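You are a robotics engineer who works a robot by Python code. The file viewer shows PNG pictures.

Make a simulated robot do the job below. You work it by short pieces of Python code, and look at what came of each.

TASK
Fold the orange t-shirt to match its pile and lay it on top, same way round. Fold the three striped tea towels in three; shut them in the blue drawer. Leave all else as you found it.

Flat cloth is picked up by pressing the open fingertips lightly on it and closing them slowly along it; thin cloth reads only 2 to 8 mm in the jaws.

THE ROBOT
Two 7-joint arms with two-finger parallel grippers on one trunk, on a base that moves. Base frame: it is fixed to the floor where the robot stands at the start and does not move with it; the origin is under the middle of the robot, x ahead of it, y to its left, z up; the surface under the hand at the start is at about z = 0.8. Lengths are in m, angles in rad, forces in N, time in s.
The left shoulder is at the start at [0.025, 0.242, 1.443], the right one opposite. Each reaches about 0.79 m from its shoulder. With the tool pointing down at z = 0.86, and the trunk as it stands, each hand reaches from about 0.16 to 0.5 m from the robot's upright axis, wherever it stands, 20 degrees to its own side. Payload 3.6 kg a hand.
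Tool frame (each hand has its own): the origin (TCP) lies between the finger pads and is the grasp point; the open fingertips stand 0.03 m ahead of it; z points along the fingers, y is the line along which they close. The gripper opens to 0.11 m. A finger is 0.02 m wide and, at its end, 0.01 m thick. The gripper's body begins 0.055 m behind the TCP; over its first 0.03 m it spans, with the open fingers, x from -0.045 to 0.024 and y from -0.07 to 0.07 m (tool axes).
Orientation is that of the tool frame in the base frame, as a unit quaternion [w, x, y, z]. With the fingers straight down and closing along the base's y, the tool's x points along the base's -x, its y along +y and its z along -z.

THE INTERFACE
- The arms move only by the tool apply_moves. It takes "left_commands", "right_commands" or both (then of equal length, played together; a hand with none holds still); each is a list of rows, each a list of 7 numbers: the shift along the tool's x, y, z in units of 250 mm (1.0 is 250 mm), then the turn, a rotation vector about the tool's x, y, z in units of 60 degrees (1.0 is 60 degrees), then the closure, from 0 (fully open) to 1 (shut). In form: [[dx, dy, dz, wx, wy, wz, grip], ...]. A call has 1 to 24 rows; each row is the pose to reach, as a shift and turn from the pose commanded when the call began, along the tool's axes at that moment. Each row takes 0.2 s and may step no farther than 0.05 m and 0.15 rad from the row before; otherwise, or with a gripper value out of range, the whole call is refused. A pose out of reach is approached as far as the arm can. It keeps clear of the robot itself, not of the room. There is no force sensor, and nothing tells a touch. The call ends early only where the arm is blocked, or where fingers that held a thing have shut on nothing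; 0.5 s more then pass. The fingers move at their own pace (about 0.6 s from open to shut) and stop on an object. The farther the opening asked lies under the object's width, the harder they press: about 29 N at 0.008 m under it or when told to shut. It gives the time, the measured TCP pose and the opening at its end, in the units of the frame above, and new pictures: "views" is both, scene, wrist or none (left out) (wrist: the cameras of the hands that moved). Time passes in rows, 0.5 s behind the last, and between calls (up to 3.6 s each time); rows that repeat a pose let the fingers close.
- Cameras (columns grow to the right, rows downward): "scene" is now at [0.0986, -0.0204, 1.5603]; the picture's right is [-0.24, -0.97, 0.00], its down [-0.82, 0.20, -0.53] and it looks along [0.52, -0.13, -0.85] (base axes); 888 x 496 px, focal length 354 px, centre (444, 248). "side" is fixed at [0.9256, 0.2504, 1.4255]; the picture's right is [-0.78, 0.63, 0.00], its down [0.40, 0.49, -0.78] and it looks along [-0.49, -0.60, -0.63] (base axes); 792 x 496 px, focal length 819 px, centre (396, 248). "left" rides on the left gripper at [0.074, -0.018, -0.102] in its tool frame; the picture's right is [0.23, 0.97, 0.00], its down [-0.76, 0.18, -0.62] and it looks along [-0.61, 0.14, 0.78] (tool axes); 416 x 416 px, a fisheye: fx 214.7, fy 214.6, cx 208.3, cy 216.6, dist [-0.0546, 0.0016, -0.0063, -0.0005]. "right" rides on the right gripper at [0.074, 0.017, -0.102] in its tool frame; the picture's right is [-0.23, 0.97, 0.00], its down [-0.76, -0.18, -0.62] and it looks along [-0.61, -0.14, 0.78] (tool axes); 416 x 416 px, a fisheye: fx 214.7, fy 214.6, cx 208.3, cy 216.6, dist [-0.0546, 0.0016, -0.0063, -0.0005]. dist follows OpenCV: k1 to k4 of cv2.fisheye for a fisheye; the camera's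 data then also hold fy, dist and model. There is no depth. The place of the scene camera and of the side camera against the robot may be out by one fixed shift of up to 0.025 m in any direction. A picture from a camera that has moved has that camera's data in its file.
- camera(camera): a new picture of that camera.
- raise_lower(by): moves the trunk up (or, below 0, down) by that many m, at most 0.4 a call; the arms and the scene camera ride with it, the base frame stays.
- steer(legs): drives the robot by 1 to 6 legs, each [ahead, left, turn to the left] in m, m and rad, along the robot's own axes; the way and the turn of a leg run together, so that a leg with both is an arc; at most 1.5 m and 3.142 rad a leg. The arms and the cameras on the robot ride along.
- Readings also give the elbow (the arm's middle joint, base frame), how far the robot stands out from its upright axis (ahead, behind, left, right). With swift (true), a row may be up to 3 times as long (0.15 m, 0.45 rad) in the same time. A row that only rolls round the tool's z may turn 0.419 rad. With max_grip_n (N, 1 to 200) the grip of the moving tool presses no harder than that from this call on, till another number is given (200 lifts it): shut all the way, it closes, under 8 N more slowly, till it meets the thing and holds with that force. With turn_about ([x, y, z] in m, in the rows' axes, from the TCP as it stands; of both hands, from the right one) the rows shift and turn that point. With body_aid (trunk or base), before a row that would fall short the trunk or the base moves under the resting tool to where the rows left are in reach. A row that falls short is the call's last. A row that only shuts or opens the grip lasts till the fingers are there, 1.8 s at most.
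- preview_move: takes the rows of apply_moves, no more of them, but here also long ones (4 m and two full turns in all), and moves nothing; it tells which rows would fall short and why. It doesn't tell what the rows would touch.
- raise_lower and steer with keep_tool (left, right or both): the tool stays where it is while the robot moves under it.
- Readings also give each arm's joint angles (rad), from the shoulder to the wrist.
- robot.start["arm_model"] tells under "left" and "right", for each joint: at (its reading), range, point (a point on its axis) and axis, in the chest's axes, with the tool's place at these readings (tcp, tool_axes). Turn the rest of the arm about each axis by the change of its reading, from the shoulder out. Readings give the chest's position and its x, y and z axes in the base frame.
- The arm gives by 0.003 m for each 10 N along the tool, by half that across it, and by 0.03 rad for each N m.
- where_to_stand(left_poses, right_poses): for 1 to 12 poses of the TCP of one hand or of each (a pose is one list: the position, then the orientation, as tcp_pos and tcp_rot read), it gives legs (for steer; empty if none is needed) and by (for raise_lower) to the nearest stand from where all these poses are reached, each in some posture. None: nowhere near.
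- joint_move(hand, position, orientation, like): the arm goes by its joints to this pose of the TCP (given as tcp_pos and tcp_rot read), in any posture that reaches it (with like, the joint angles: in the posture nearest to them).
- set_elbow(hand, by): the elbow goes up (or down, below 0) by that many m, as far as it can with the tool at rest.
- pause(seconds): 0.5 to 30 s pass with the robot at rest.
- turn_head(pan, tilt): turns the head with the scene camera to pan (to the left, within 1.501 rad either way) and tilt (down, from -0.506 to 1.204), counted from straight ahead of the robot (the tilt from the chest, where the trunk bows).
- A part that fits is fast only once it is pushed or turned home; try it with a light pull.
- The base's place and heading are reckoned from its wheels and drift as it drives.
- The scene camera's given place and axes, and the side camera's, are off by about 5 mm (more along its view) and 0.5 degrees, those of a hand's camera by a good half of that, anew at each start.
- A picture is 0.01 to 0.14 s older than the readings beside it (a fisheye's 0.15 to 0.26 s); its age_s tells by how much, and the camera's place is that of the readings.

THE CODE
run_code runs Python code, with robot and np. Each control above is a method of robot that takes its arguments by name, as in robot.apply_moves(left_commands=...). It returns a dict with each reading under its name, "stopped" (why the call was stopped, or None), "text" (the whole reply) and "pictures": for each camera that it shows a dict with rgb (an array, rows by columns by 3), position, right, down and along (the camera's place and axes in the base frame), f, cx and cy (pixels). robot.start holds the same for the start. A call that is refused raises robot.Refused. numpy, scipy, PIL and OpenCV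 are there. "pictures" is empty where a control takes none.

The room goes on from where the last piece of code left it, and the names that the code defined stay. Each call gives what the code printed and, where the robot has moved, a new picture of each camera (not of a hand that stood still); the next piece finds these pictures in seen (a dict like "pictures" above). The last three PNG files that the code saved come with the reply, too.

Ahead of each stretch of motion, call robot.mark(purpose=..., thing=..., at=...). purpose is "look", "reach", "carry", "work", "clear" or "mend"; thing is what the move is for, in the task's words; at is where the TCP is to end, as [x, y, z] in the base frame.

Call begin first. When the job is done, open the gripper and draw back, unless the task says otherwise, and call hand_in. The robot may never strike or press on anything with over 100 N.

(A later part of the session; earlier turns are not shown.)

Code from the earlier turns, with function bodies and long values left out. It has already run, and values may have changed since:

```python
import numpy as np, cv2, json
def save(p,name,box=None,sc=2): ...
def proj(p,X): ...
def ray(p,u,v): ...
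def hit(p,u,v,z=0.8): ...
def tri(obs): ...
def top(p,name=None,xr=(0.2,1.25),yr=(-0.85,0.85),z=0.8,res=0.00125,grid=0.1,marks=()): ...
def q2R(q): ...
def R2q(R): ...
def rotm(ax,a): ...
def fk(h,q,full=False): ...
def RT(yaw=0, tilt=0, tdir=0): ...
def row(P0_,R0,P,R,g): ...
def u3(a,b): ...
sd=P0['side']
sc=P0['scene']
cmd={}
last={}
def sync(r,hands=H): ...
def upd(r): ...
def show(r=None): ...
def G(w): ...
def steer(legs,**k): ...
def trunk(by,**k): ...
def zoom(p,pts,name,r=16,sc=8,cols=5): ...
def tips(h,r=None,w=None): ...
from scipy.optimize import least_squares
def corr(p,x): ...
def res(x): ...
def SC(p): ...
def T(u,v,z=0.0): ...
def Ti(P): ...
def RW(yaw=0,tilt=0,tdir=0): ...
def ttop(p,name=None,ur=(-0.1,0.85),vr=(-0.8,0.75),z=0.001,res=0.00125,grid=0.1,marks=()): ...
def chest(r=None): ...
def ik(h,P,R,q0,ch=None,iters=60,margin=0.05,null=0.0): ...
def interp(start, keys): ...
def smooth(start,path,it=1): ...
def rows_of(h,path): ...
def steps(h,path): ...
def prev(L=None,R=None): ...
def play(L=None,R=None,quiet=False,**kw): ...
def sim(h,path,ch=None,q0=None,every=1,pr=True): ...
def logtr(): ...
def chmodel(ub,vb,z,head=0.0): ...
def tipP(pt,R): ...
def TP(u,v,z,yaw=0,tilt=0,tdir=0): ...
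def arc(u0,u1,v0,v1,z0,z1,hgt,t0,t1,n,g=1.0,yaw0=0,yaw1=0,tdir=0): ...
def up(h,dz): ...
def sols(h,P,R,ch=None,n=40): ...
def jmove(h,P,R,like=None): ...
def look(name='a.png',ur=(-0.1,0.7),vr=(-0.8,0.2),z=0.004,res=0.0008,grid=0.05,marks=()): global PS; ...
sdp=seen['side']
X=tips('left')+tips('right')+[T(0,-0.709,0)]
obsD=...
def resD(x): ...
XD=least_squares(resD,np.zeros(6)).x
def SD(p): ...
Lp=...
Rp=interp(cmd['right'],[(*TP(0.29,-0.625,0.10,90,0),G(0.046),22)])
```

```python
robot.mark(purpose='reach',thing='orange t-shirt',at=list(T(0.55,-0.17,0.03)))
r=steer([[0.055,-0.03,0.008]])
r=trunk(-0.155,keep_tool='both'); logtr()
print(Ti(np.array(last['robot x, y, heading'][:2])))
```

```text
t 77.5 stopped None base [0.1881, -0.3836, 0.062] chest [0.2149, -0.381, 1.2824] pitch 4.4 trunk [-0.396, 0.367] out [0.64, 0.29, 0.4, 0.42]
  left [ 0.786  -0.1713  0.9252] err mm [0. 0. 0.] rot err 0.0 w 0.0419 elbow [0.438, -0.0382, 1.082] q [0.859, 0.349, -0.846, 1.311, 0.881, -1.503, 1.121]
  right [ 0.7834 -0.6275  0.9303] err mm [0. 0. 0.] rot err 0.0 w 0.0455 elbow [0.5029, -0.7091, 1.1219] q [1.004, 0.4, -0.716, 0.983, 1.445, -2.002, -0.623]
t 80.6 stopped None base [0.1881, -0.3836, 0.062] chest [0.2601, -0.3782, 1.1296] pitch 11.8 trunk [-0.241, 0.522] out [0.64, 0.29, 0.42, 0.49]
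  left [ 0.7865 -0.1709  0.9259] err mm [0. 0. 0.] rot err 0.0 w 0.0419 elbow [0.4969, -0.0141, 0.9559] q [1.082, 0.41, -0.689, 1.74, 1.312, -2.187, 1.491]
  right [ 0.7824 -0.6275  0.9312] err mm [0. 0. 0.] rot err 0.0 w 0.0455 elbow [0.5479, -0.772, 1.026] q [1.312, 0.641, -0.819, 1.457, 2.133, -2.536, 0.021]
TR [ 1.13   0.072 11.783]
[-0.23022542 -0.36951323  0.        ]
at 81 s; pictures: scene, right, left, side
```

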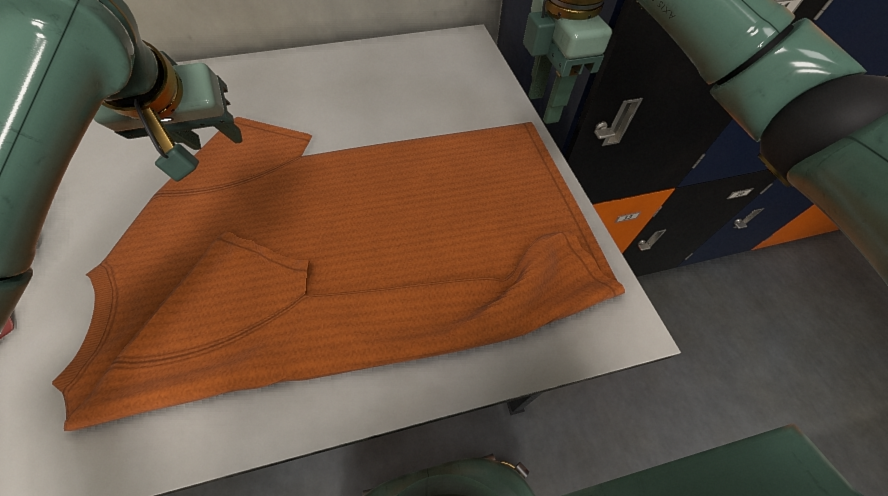

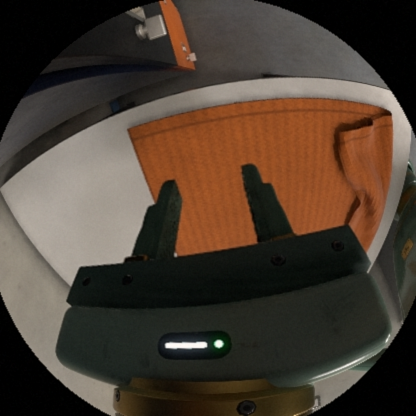

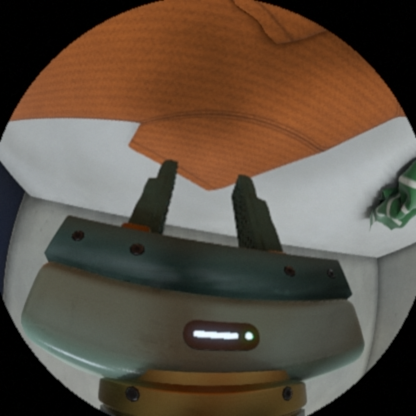

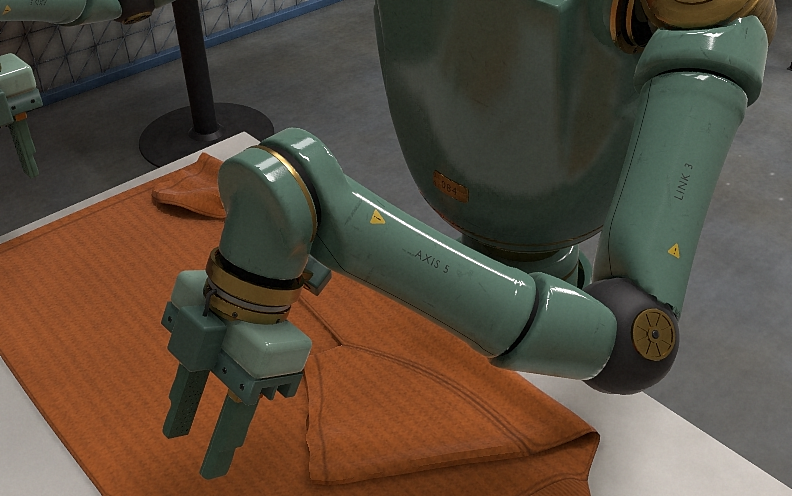

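```python
PS2=SC(seen['scene'])
save(PS2,'a.png',(480,0,720,300),4)
save(PS,'b.png',(450,0,690,300),4)
ttop(PS2,'c.png',ur=(-0.05,0.7),vr=(-0.8,0.2),z=0.003,res=0.0008,grid=0.05)
```

```text
at 81 s; pictures: a.png, b.png, c.png
```

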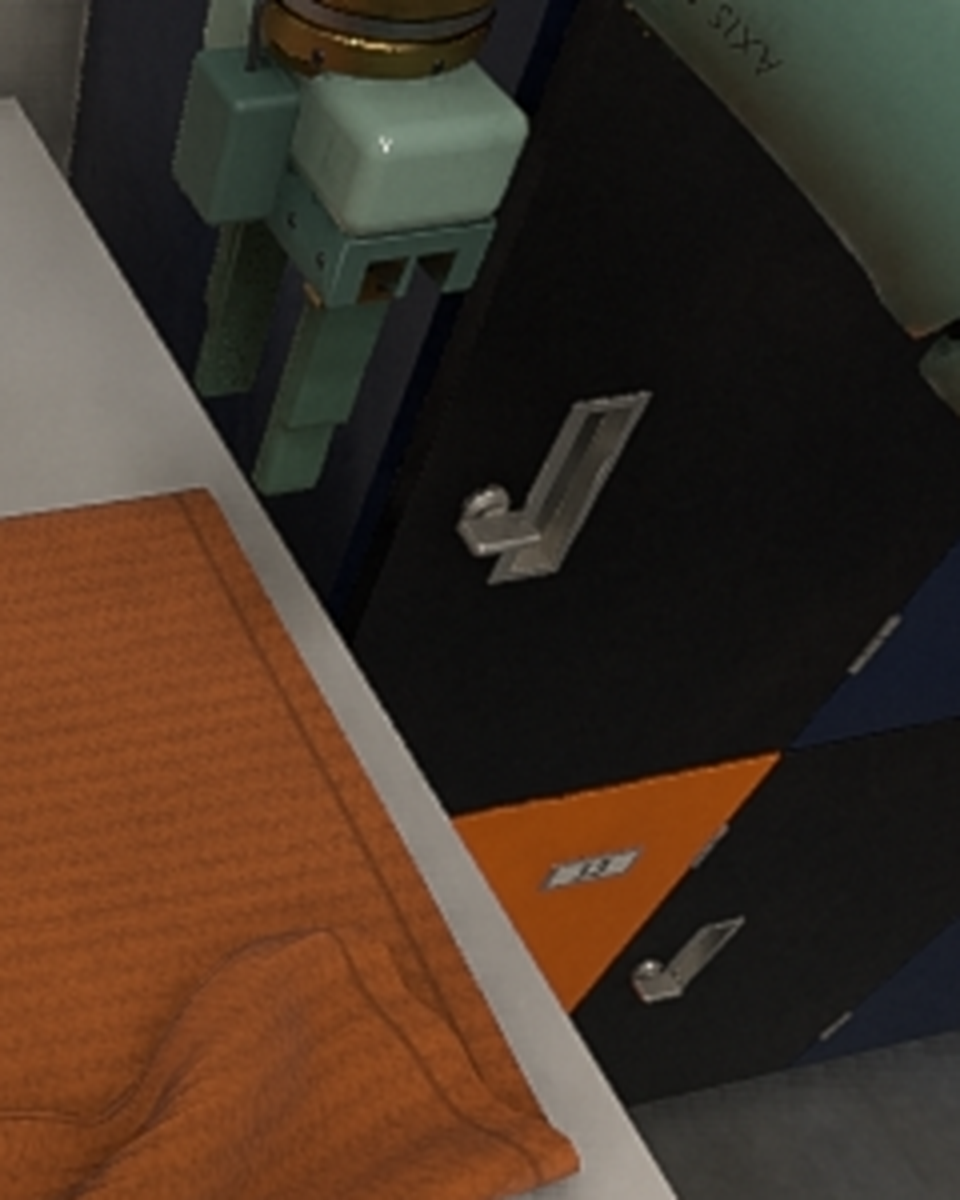

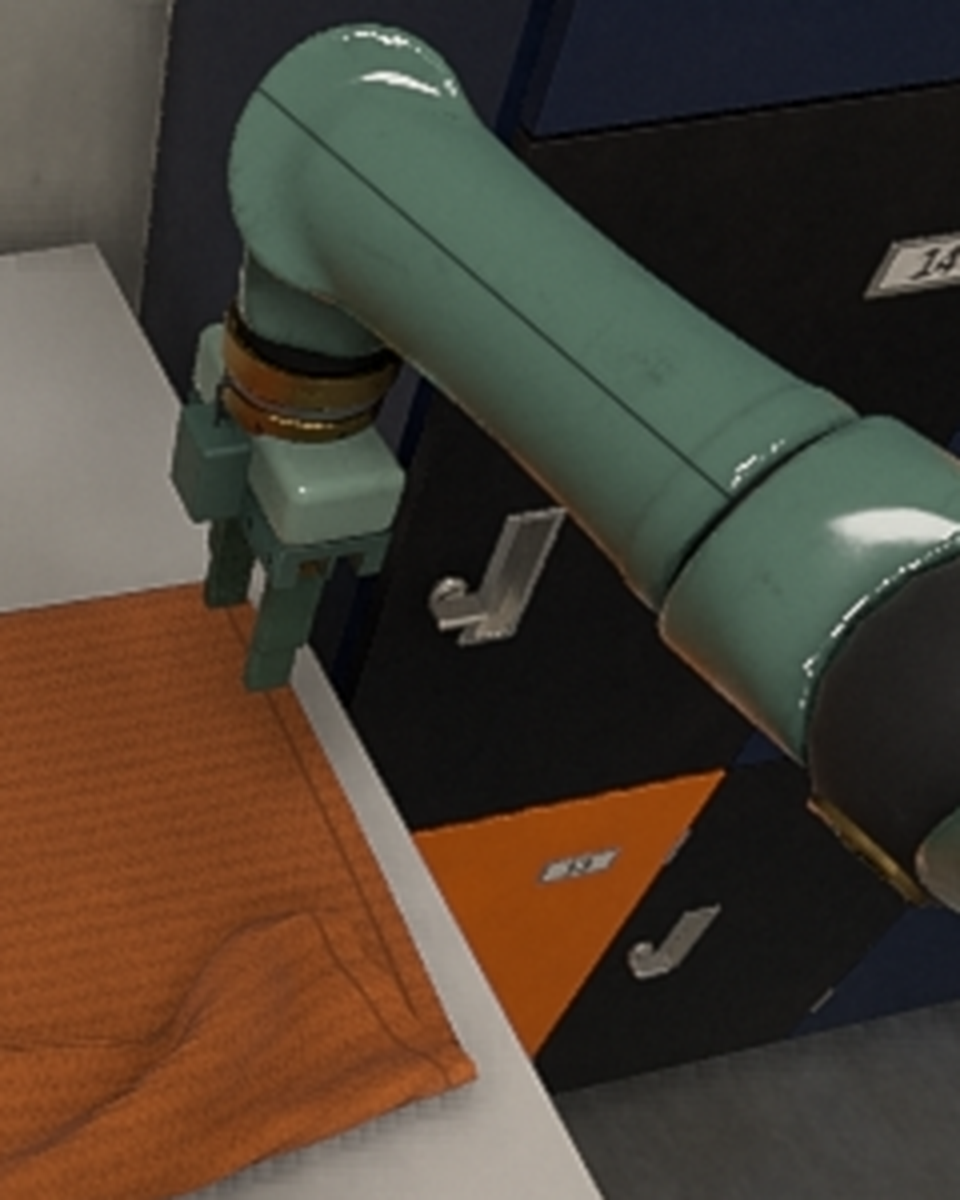

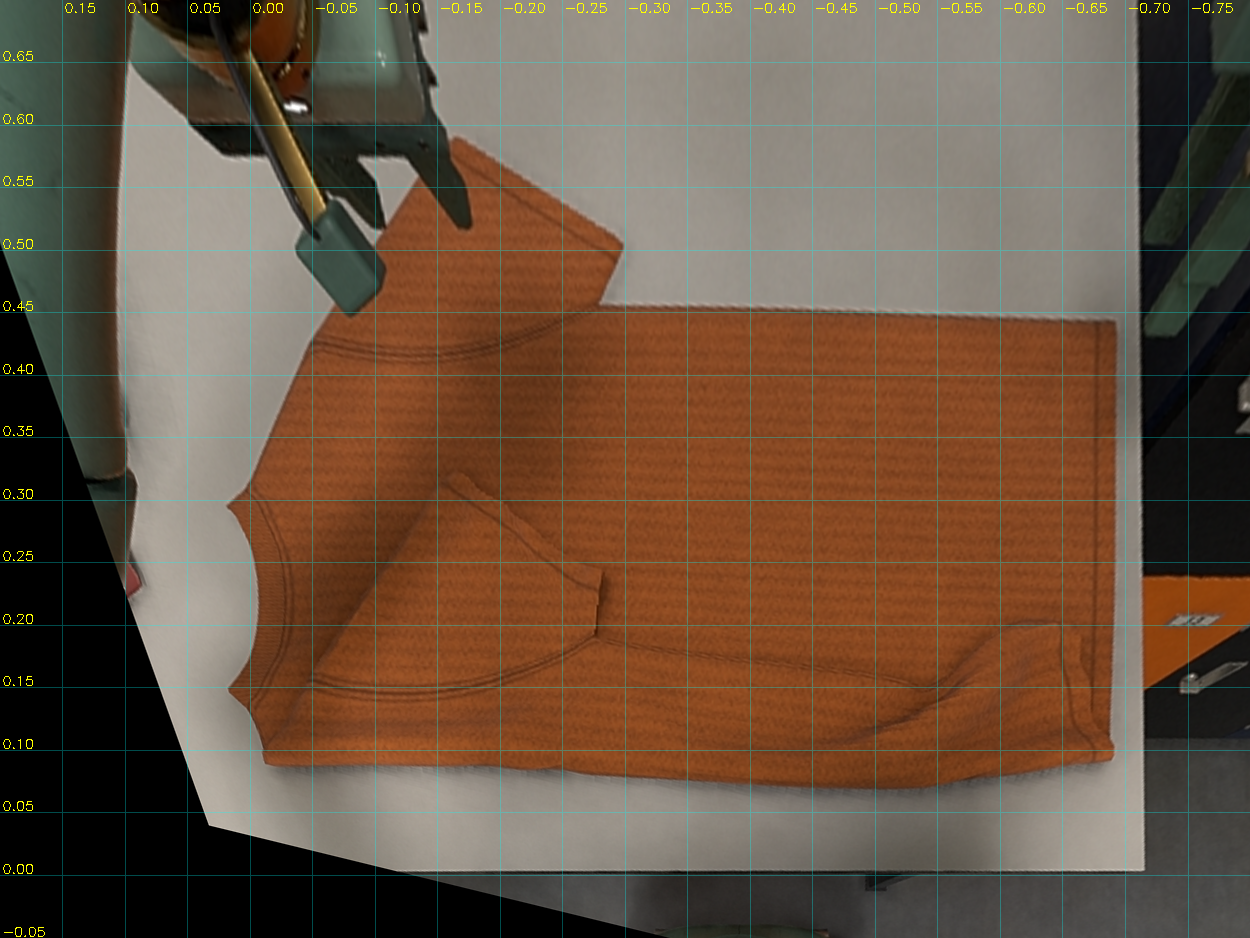

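```python
def vline(p,u,v):
    w=ray(p,u,v); c=Ti(p['position']); d=Ti(p['position']+w)-c; return c[:2],d[:2]/np.linalg.norm(d[:2])
# front-left edge of locker body
for p,u,v in((PS2,480+440/4,340/4),(PS,450+505/4,100/4),(SC(sc),645,30)):
    c_,d_=vline(p,u,v); print([ (uu,round(float(c_[1]+(uu-c_[0])*d_[1]/d_[0]),3)) for uu in(0.40,0.42,0.44,0.46)])
print('latch',Ti(tri([(PS2,480+485/4,540/4),(PS,450+452/4,615/4),(SC(sc),615,137)])[0]))
print('door corner',Ti(tri([(PS2,480+782/4,752/4),(PS,450+726/4,770/4)])[0]))
```

```text
[(0.4, -0.754), (0.42, -0.77), (0.44, -0.785), (0.46, -0.801)]
[(0.4, -0.75), (0.42, -0.763), (0.44, -0.776), (0.46, -0.79)]
[(0.4, -0.734), (0.42, -0.755), (0.44, -0.775), (0.46, -0.796)]
latch [ 0.42412038 -0.83831179 -0.05040209]
door corner [ 0.3839542  -1.09315529 -0.22736541]
at 81 s; pictures: none, as the robot has not moved
```

```python
def zc(tilt,press=0.002): return 0.003+0.01*np.sin(np.radians(abs(tilt)))-press
def corner_pinch(cu,cv,ang,w=0.042,s_out=0.013,tilt=0,tdir=None,yaw=None,zb=0.0,nclose=8,press=0.0025):
    # ang: direction (deg) from the corner into the cloth
    d=np.array([np.cos(np.radians(ang)),np.sin(np.radians(ang))]); s=s_out+0.01+w/2
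    c0=np.array([cu,cv])+d*s; c1=c0+d*(w/2-0.005)
    if tilt: 
        o=0.01*np.cos(np.radians(tilt))*np.array([np.cos(np.radians(tdir)),np.sin(np.radians(tdir))])*0.5; c0=c0+o; c1=c1+o
    z=zb+zc(tilt,press); td=tdir or 0
    return (lambda hgt:(*TP(c0[0],c0[1],z+hgt,yaw,tilt,td),G(w))),(*TP(c1[0],c1[1],z,yaw,tilt,td),1.0)
hv,cl=corner_pinch(0.442,-0.690,135,yaw=45)
Rp=smooth(cmd['right'],interp(cmd['right'],[(*hv(0.04),6),(*hv(0.015),1)]))
Rp+=interp(Rp[-1],[(*hv(0),2),(*hv(0),1),(*cl,9),(*cl,1)])
Lp=smooth(cmd['left'],interp(cmd['left'],[(*TP(0.555,-0.178,0.05,0,35),G(0.042),6),(*TP(0.562,-0.178,0.022,0,35),None,1)]))
Lp+=interp(Lp[-1],[(*TP(0.562,-0.178,zc(35),0,35),None,2),(None,None,None,1),(*TP(0.562,-0.181,zc(35),0,35),1.0,9),(None,None,None,1)])
sim('left',Lp,every=5); sim('right',Rp,every=5)
if prev(Lp,Rp): play(Lp,Rp); look()
```

```text
left 0 [ 1.1   0.38 -0.69  1.62  1.21 -2.06  1.36] err 0.0 0.0 elbow [ 0.11 -0.03  0.16]
left 5 [ 1.32  0.18 -0.76  0.81  0.9  -1.35  0.8 ] err 0.0 0.0 elbow [ 0.15 -0.09  0.21]
left 10 [ 1.35  0.11 -0.8   0.56  0.86 -1.13  0.66] err 0.0 0.0 elbow [ 0.15 -0.11  0.22]
left 15 [ 1.36  0.11 -0.82  0.55  0.87 -1.12  0.67] err 0.0 0.0 elbow [ 0.16 -0.12  0.22]
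left 19 [ 1.36  0.11 -0.83  0.55  0.87 -1.12  0.67] err 0.0 0.0 elbow [ 0.16 -0.12  0.22]
right 0 [ 1.34  0.64 -0.88  1.39  2.05 -2.42  0.04] err 0.0 0.0 elbow [ 0.11 -0.78  0.23]
right 5 [ 1.4   0.51 -1.01  1.01  1.8  -2.09  0.27] err 0.0 0.0 elbow [ 0.13 -0.74  0.24]
right 10 [ 1.36  0.48 -1.04  0.95  1.73 -1.96  0.21] err 0.0 0.0 elbow [ 0.13 -0.73  0.22]
right 15 [ 1.36  0.51 -1.08  1.    1.76 -1.96  0.25] err 0.0 0.0 elbow [ 0.13 -0.74  0.22]
right 19 [ 1.37  0.52 -1.11  1.04  1.78 -1.95  0.28] err 0.0 0.0 elbow [ 0.13 -0.74  0.23]
left 20 steps [0.028 0.016]
right 20 steps [0.021 0.132]
every row is in reach
t 85.1 stopped None base [0.1881, -0.3836, 0.062] chest [0.2593, -0.3782, 1.1284] pitch 11.8 trunk [-0.241, 0.522] out [0.8, 0.29, 0.33, 0.44]
  left [ 0.9487 -0.1458  0.8362] err mm [-0.6 -0.3  4.9] rot err 0.012 w 0.005 elbow [0.555, -0.102, 1.0118] q [1.342, 0.113, -0.778, 0.602, 0.84, -1.155, 0.691]
  right [ 0.8346 -0.621   0.8324] err mm [ 0.1 -0.6  1.9] rot err 0.003 w 0.003 elbow [0.5641, -0.723, 1.004] q [1.285, 0.471, -0.892, 1.038, 1.682, -2.086, 0.3]
at 85 s; pictures: scene, right, left, side, a.png
```

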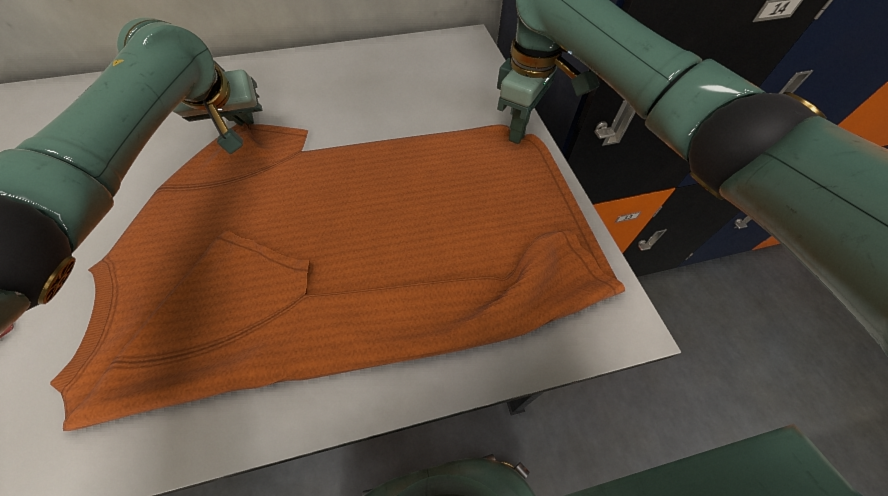

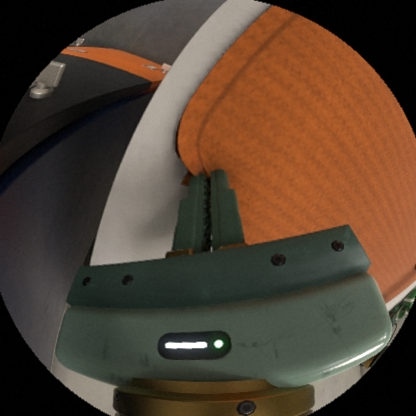

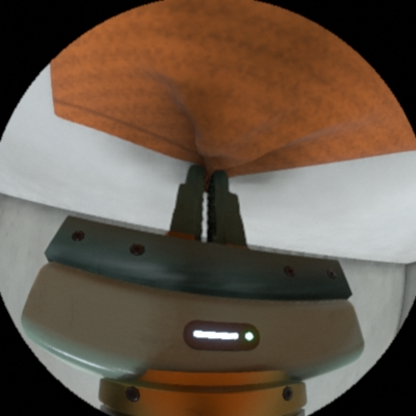

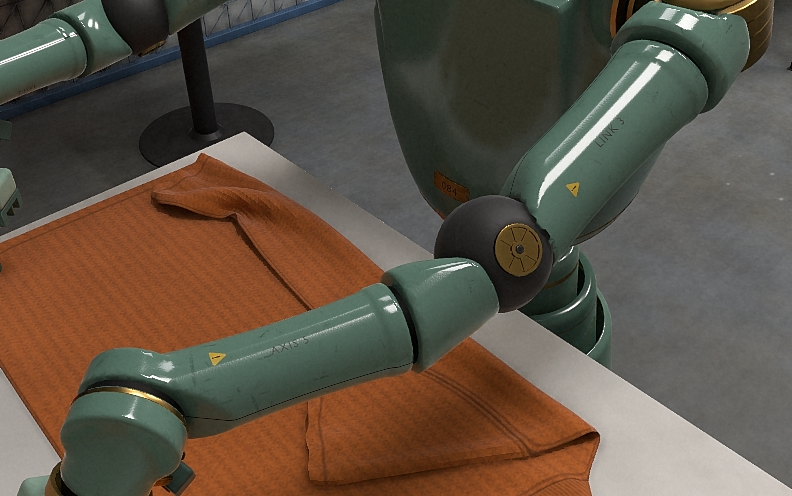

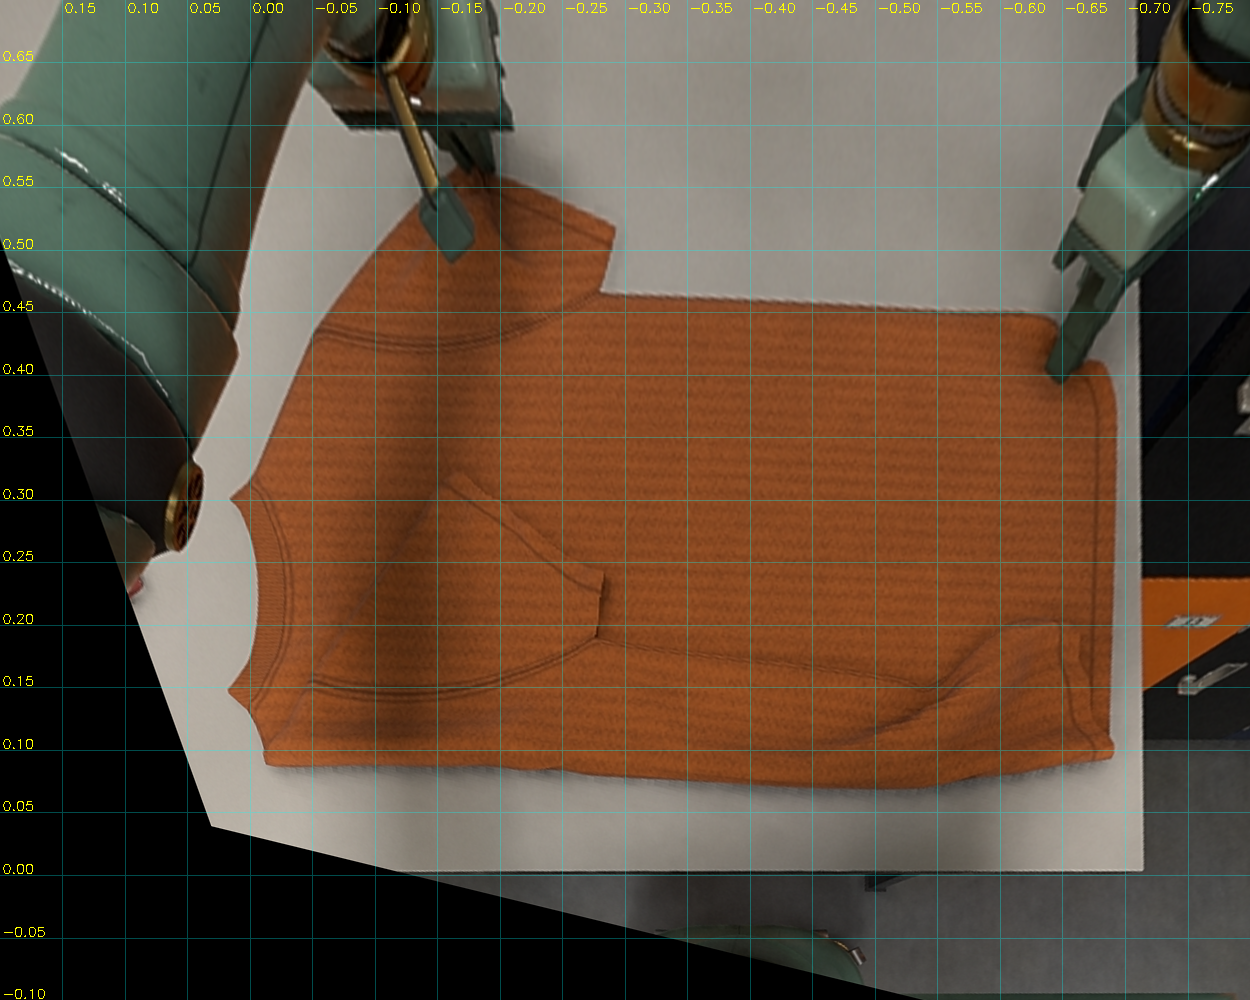

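```python
robot.mark(purpose='work',thing='orange t-shirt',at=list(T(0.26,-0.18,0.06)))
Lp=smooth(cmd['left'],interp(cmd['left'],[(*TP(0.48,-0.184,0.10,0,35),1,5),(*TP(0.385,-0.185,0.15,0,36),1,5),(*TP(0.30,-0.185,0.095,0,40),1,5),(*TP(0.262,-0.183,0.045,0,44),1,4)]))
Rp=smooth(cmd['right'],interp(cmd['right'],[(*TP(0.385,-0.644,0.032,60,0),1,5),(*TP(0.357,-0.643,0.046,88,0),1,5),(*TP(0.33,-0.643,0.036,116,0),1,5),(*TP(0.318,-0.644,0.02,130,0),1,4)]))
sim('left',Lp,every=4); sim('right',Rp,every=4)
if prev(Lp,Rp): play(Lp,Rp); look()
```

```text
left 0 [ 1.29  0.18 -0.76  0.82  0.86 -1.31  0.8 ] err 0.0 0.0 elbow [ 0.14 -0.09  0.2 ]
left 4 [ 1.18  0.33 -0.69  1.39  1.05 -1.8   1.13] err 0.0 0.0 elbow [ 0.12 -0.04  0.17]
left 8 [ 1.14  0.47 -0.7   1.8   1.3  -2.14  1.47] err 0.0 0.0 elbow [ 0.1  -0.    0.17]
left 12 [ 1.04  0.64 -0.81  2.13  1.3  -2.13  1.7 ] err 0.0 0.0 elbow [0.07 0.04 0.16]
left 16 [ 0.87  0.75 -0.91  2.32  1.04 -2.02  1.77] err 0.0 0.0 elbow [0.03 0.07 0.14]
left 18 [ 0.78  0.79 -0.97  2.36  0.86 -1.93  1.78] err 0.0 0.0 elbow [0.   0.08 0.13]
right 0 [ 1.29  0.48 -0.91  1.06  1.71 -2.09  0.27] err 0.0 0.0 elbow [ 0.12 -0.74  0.21]
right 4 [ 1.34  0.55 -0.99  1.18  1.83 -2.13  0.16] err 0.0 0.0 elbow [ 0.12 -0.75  0.22]
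right 8 [ 1.36  0.64 -1.06  1.34  1.93 -2.14 -0.12] err 0.0 0.0 elbow [ 0.11 -0.78  0.23]
right 12 [ 1.35  0.71 -1.11  1.46  1.95 -2.1  -0.46] err 0.0 0.0 elbow [ 0.1  -0.79  0.23]
right 16 [ 1.33  0.76 -1.14  1.54  1.94 -2.05 -0.76] err 0.0 0.0 elbow [ 0.09 -0.81  0.23]
right 18 [ 1.31  0.77 -1.15  1.56  1.92 -2.02 -0.89] err 0.0 0.0 elbow [ 0.08 -0.81  0.23]
left 19 steps [0.025 0.017]
right 19 steps [0.007 0.098]
every row is in reach
t 89.3 stopped None base [0.1882, -0.3836, 0.062] chest [0.2608, -0.3781, 1.1272] pitch 11.9 trunk [-0.241, 0.522] out [0.61, 0.29, 0.5, 0.49]
  left [ 0.646  -0.1678  0.8661] err mm [-0.5 -0.7 -0.5] rot err 0.005 w 0.005 elbow [0.371, 0.0529, 0.897] q [0.607, 0.686, -0.771, 2.375, 0.826, -1.988, 1.639]
  right [ 0.7533 -0.6221  0.8499] err mm [ 0.4  0.  -0.1] rot err 0.007 w 0.0026 elbow [0.519, -0.778, 0.974] q [1.089, 0.656, -0.771, 1.569, 1.906, -2.365, -0.773]
at 89 s; pictures: scene, right, left, side, a.png
```

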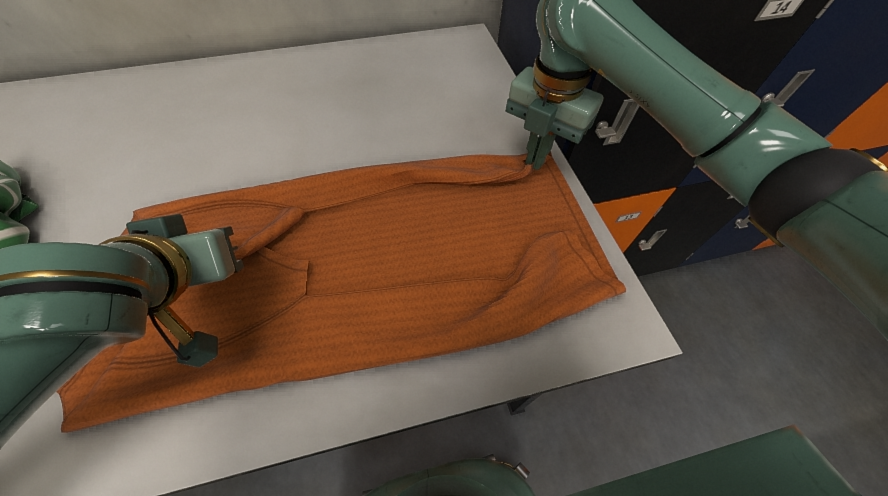

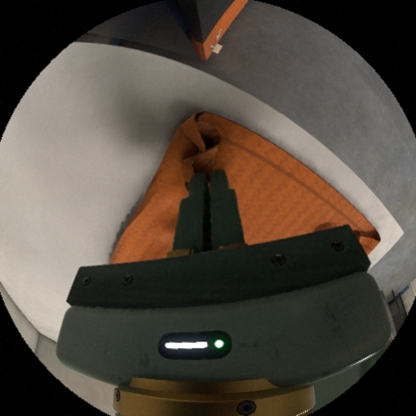

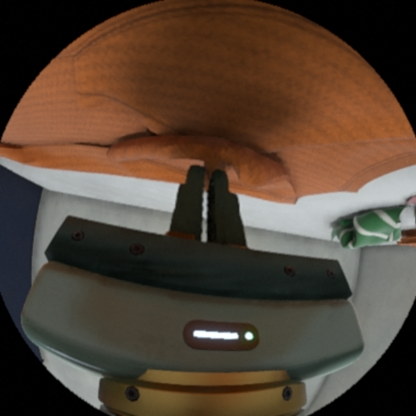

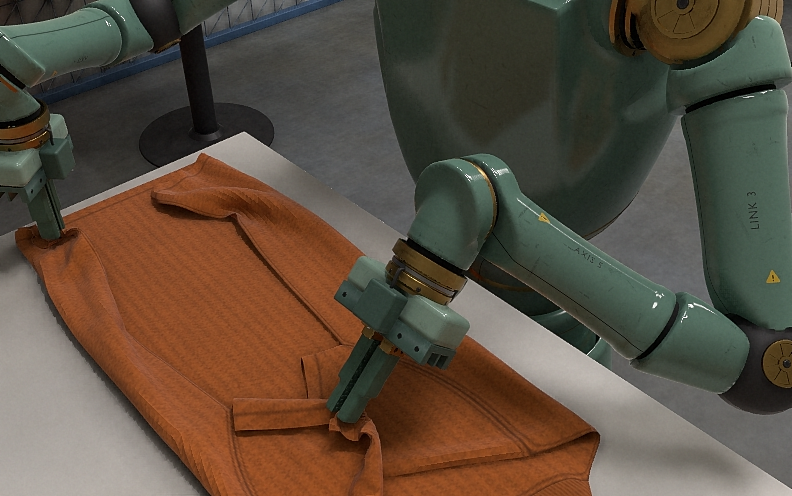

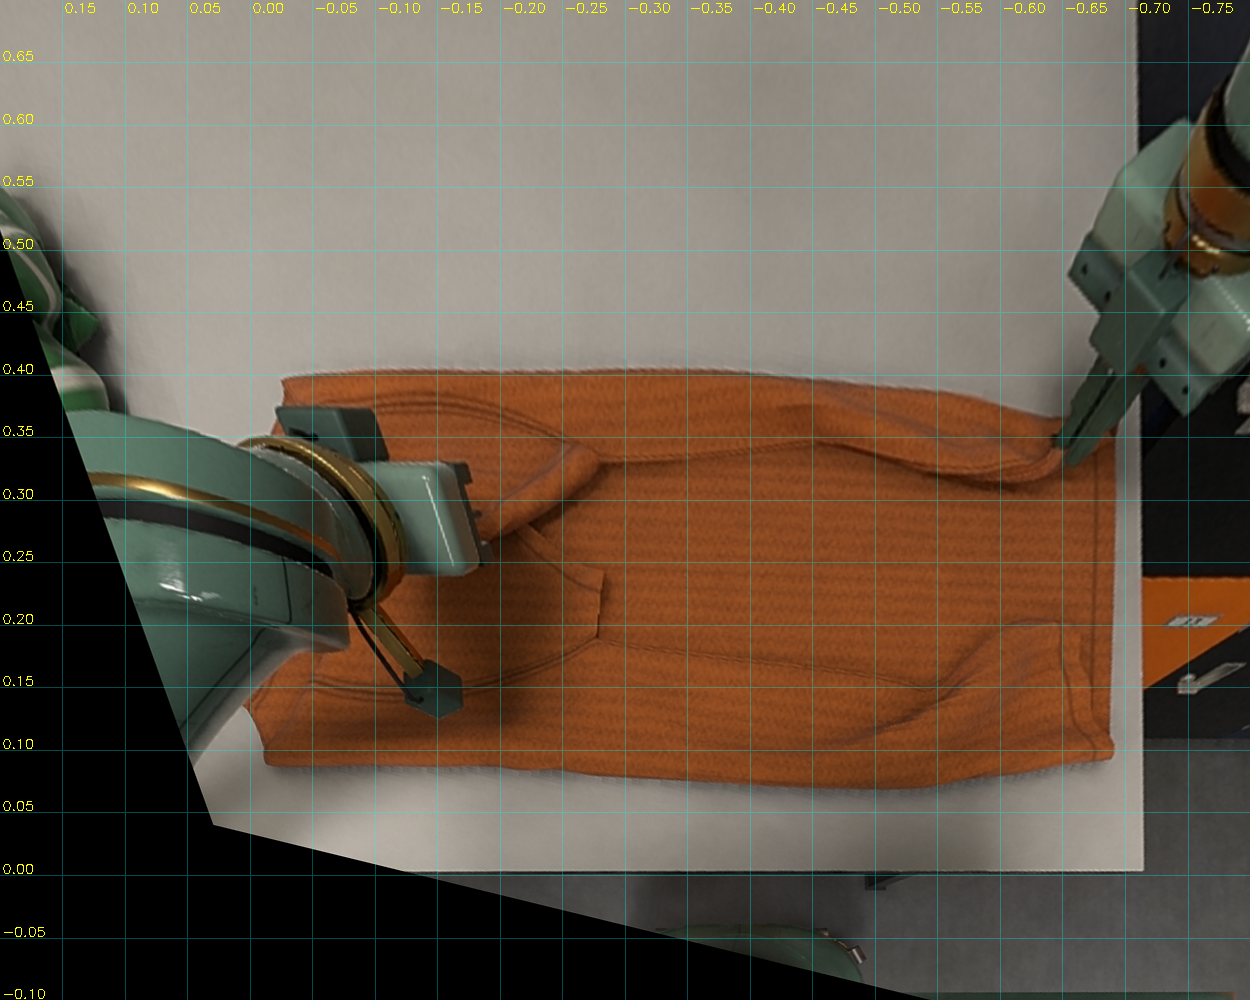

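```python
ttop(SD(seen['side']),'a.png',ur=(-0.05,0.5),vr=(-0.8,0.1),z=0.006,res=0.0008,grid=0.05)
```

```text
at 89 s; pictures: a.png
```

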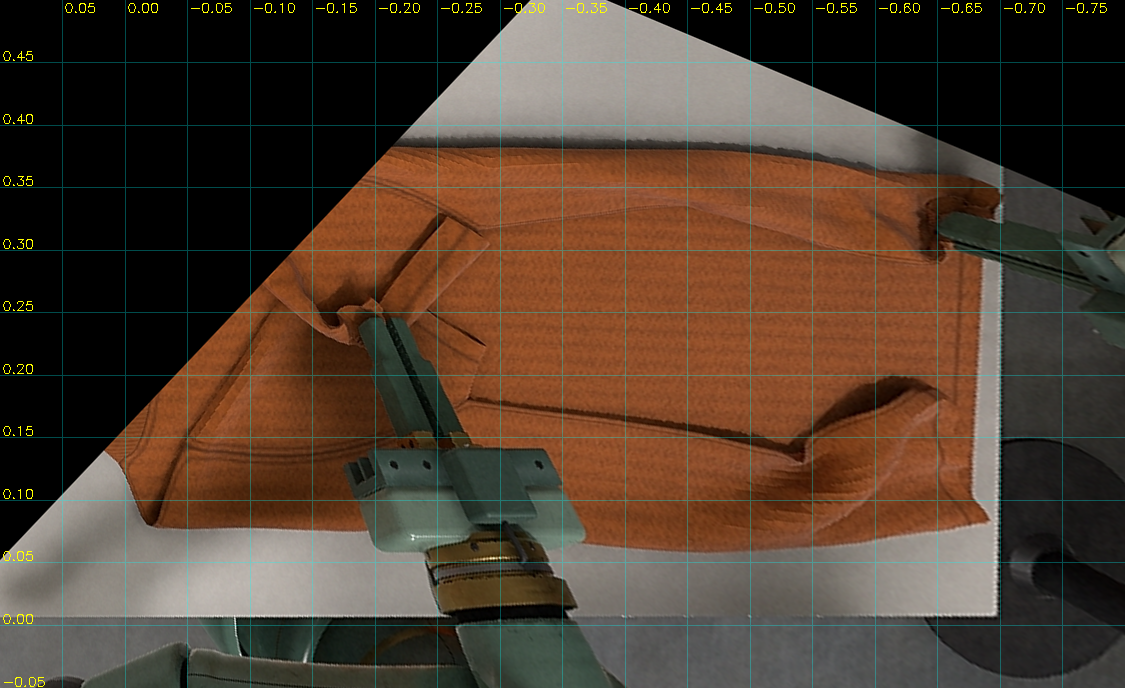

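```python
Lp=interp(cmd['left'],[(*TP(0.222,-0.183,0.035,0,34),1,5)])
Rp=interp(cmd['right'],[(*TP(0.285,-0.644,0.02,130,0),1,5)])
if prev(Lp,Rp):
    play(Lp,Rp); look()
    ttop(SD(robot.camera(camera='side')['pictures']['side']),'b.png',ur=(-0.05,0.5),vr=(-0.8,0.1),z=0.006,res=0.0008,grid=0.05)
```

```text
left 5 steps [0.007 0.035]
right 5 steps [0.007 0.   ]
every row is in reach
t 92.7 stopped None base [0.1882, -0.3836, 0.062] chest [0.2604, -0.3782, 1.1285] pitch 11.9 trunk [-0.241, 0.522] out [0.58, 0.29, 0.49, 0.51]
  left [ 0.6102 -0.1702  0.8593] err mm [-0.4 -0.8 -0.6] rot err 0.007 w 0.005 elbow [0.3679, 0.046, 0.8918] q [0.581, 0.656, -0.723, 2.428, 1.114, -2.246, 1.772]
  right [ 0.7201 -0.6245  0.8496] err mm [ 0.1 -0.2 -0.4] rot err 0.005 w 0.0026 elbow [0.4999, -0.7992, 0.9719] q [1.025, 0.733, -0.77, 1.73, 1.95, -2.37, -0.684]
at 93 s; pictures: scene, right, left, side, a.png, b.png
```

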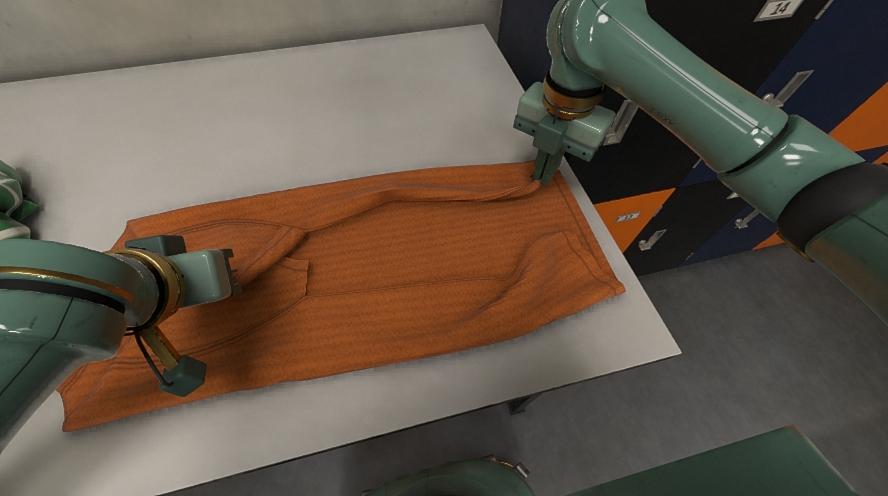

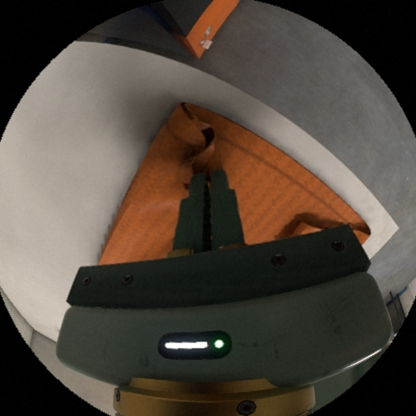

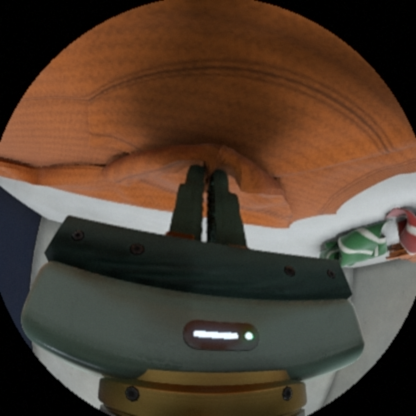

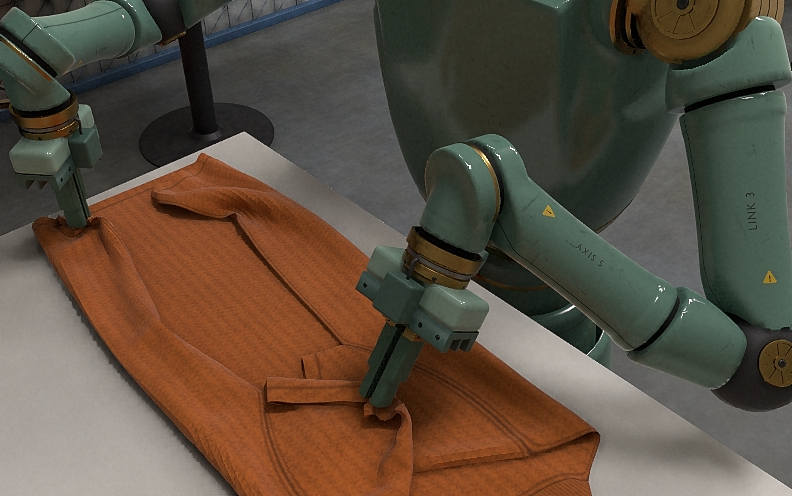

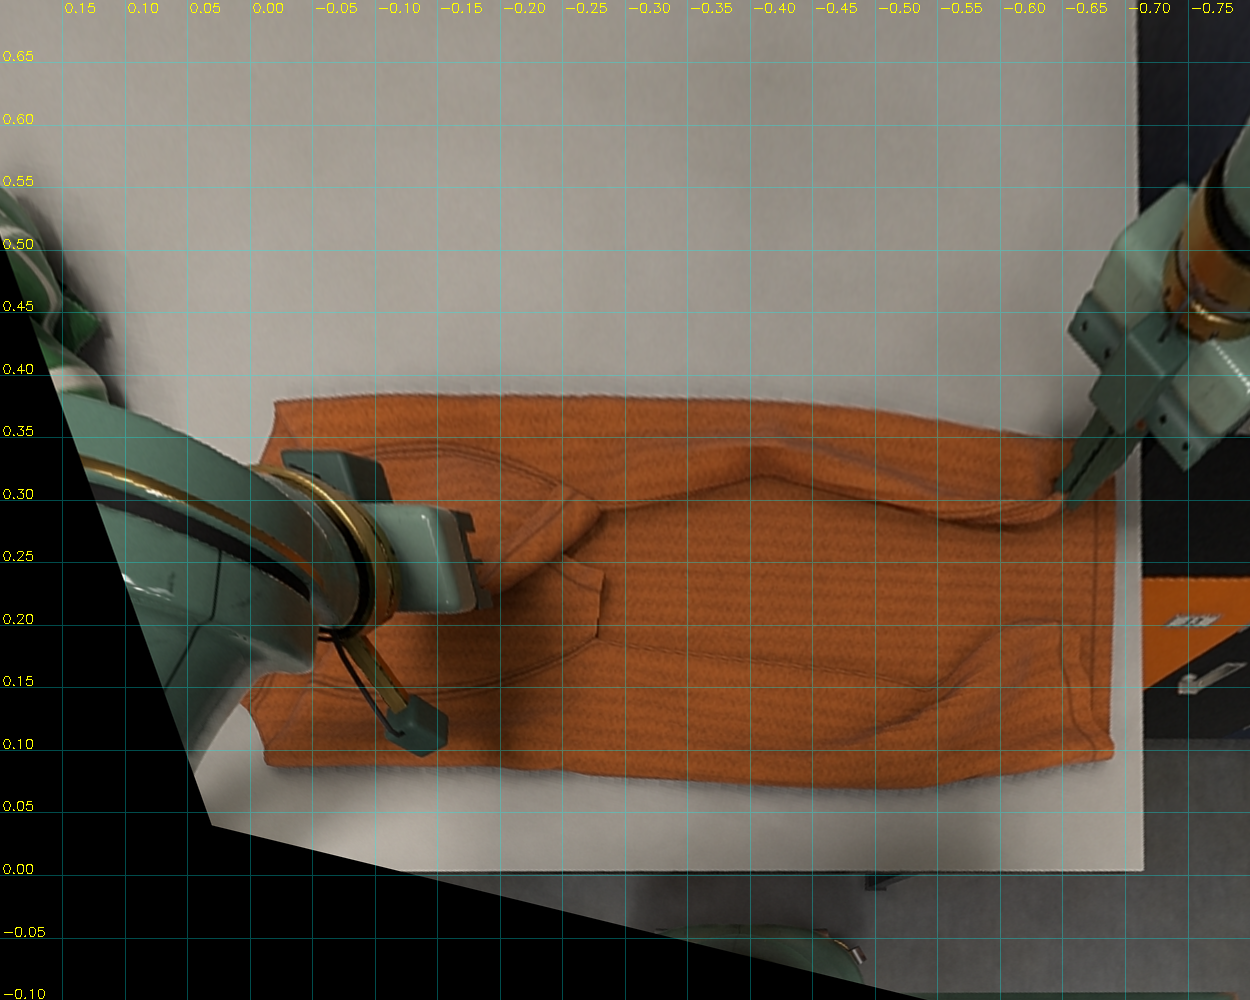

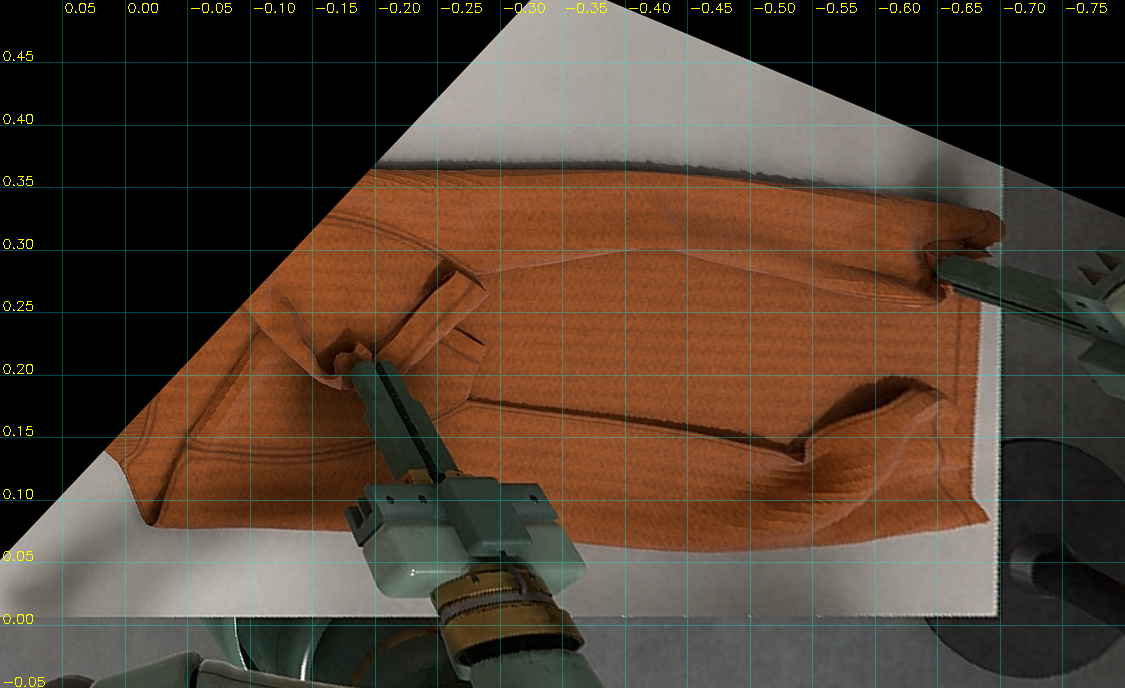

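```python
robot.mark(purpose='clear',thing='orange t-shirt',at=list(T(0.25,-0.183,0.09)))
Lp=interp(cmd['left'],[(*TP(0.222,-0.183,0.034,0,34),G(0.04),3),(*TP(0.235,-0.183,0.045,0,30),G(0.05),3),(*TP(0.27,-0.185,0.06,0,25),None,5)])
Rp=interp(cmd['right'],[(*TP(0.283,-0.646,0.014,130,0),G(0.016),3),(*TP(0.245,-0.672,0.013,130,0),G(0.016),4),(*TP(0.235,-0.672,0.06,110,0),G(0.03),4)])
if prev(Lp,Rp) and play(Lp,Rp):
    r=trunk(0.10,keep_tool='both'); logtr(); look()
```

```text
left 11 steps [0.008 0.023]
right 11 steps [0.012 0.087]
every row is in reach
t 96.0 stopped None base [0.1881, -0.3836, 0.062] chest [0.2604, -0.3781, 1.1285] pitch 11.9 trunk [-0.241, 0.522] out [0.53, 0.29, 0.47, 0.56]
  left [ 0.662  -0.1685  0.8866] err mm [-0.7 -0.5 -0.6] rot err 0.006 w 0.0498 elbow [0.4309, 0.03, 0.9171] q [0.829, 0.578, -0.688, 2.199, 1.527, -2.431, 1.852]
  right [ 0.6723 -0.6552  0.8902] err mm [0.4 0.2 0.2] rot err 0.006 w 0.0297 elbow [0.471, -0.8532, 1.0159] q [1.087, 0.972, -0.838, 1.963, 2.126, -2.313, -0.26]
t 98.2 stopped None base [0.1882, -0.3836, 0.062] chest [0.2284, -0.38, 1.2248] pitch 6.7 trunk [-0.341, 0.422] out [0.53, 0.29, 0.46, 0.53]
  left [ 0.6618 -0.1683  0.8861] err mm [0. 0. 0.] rot err 0.0 w 0.0498 elbow [0.3719, 0.013, 0.986] q [0.599, 0.532, -0.728, 1.941, 1.061, -1.955, 1.442]
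  right [ 0.672  -0.6555  0.8893] err mm [0. 0. 0.] rot err 0.0 w 0.0297 elbow [0.4349, -0.8178, 1.052] q [0.775, 0.794, -0.744, 1.721, 1.742, -2.143, -0.56]
TR [1.225 0.04  6.656]
at 98 s; pictures: scene, right, left, side, a.png
```

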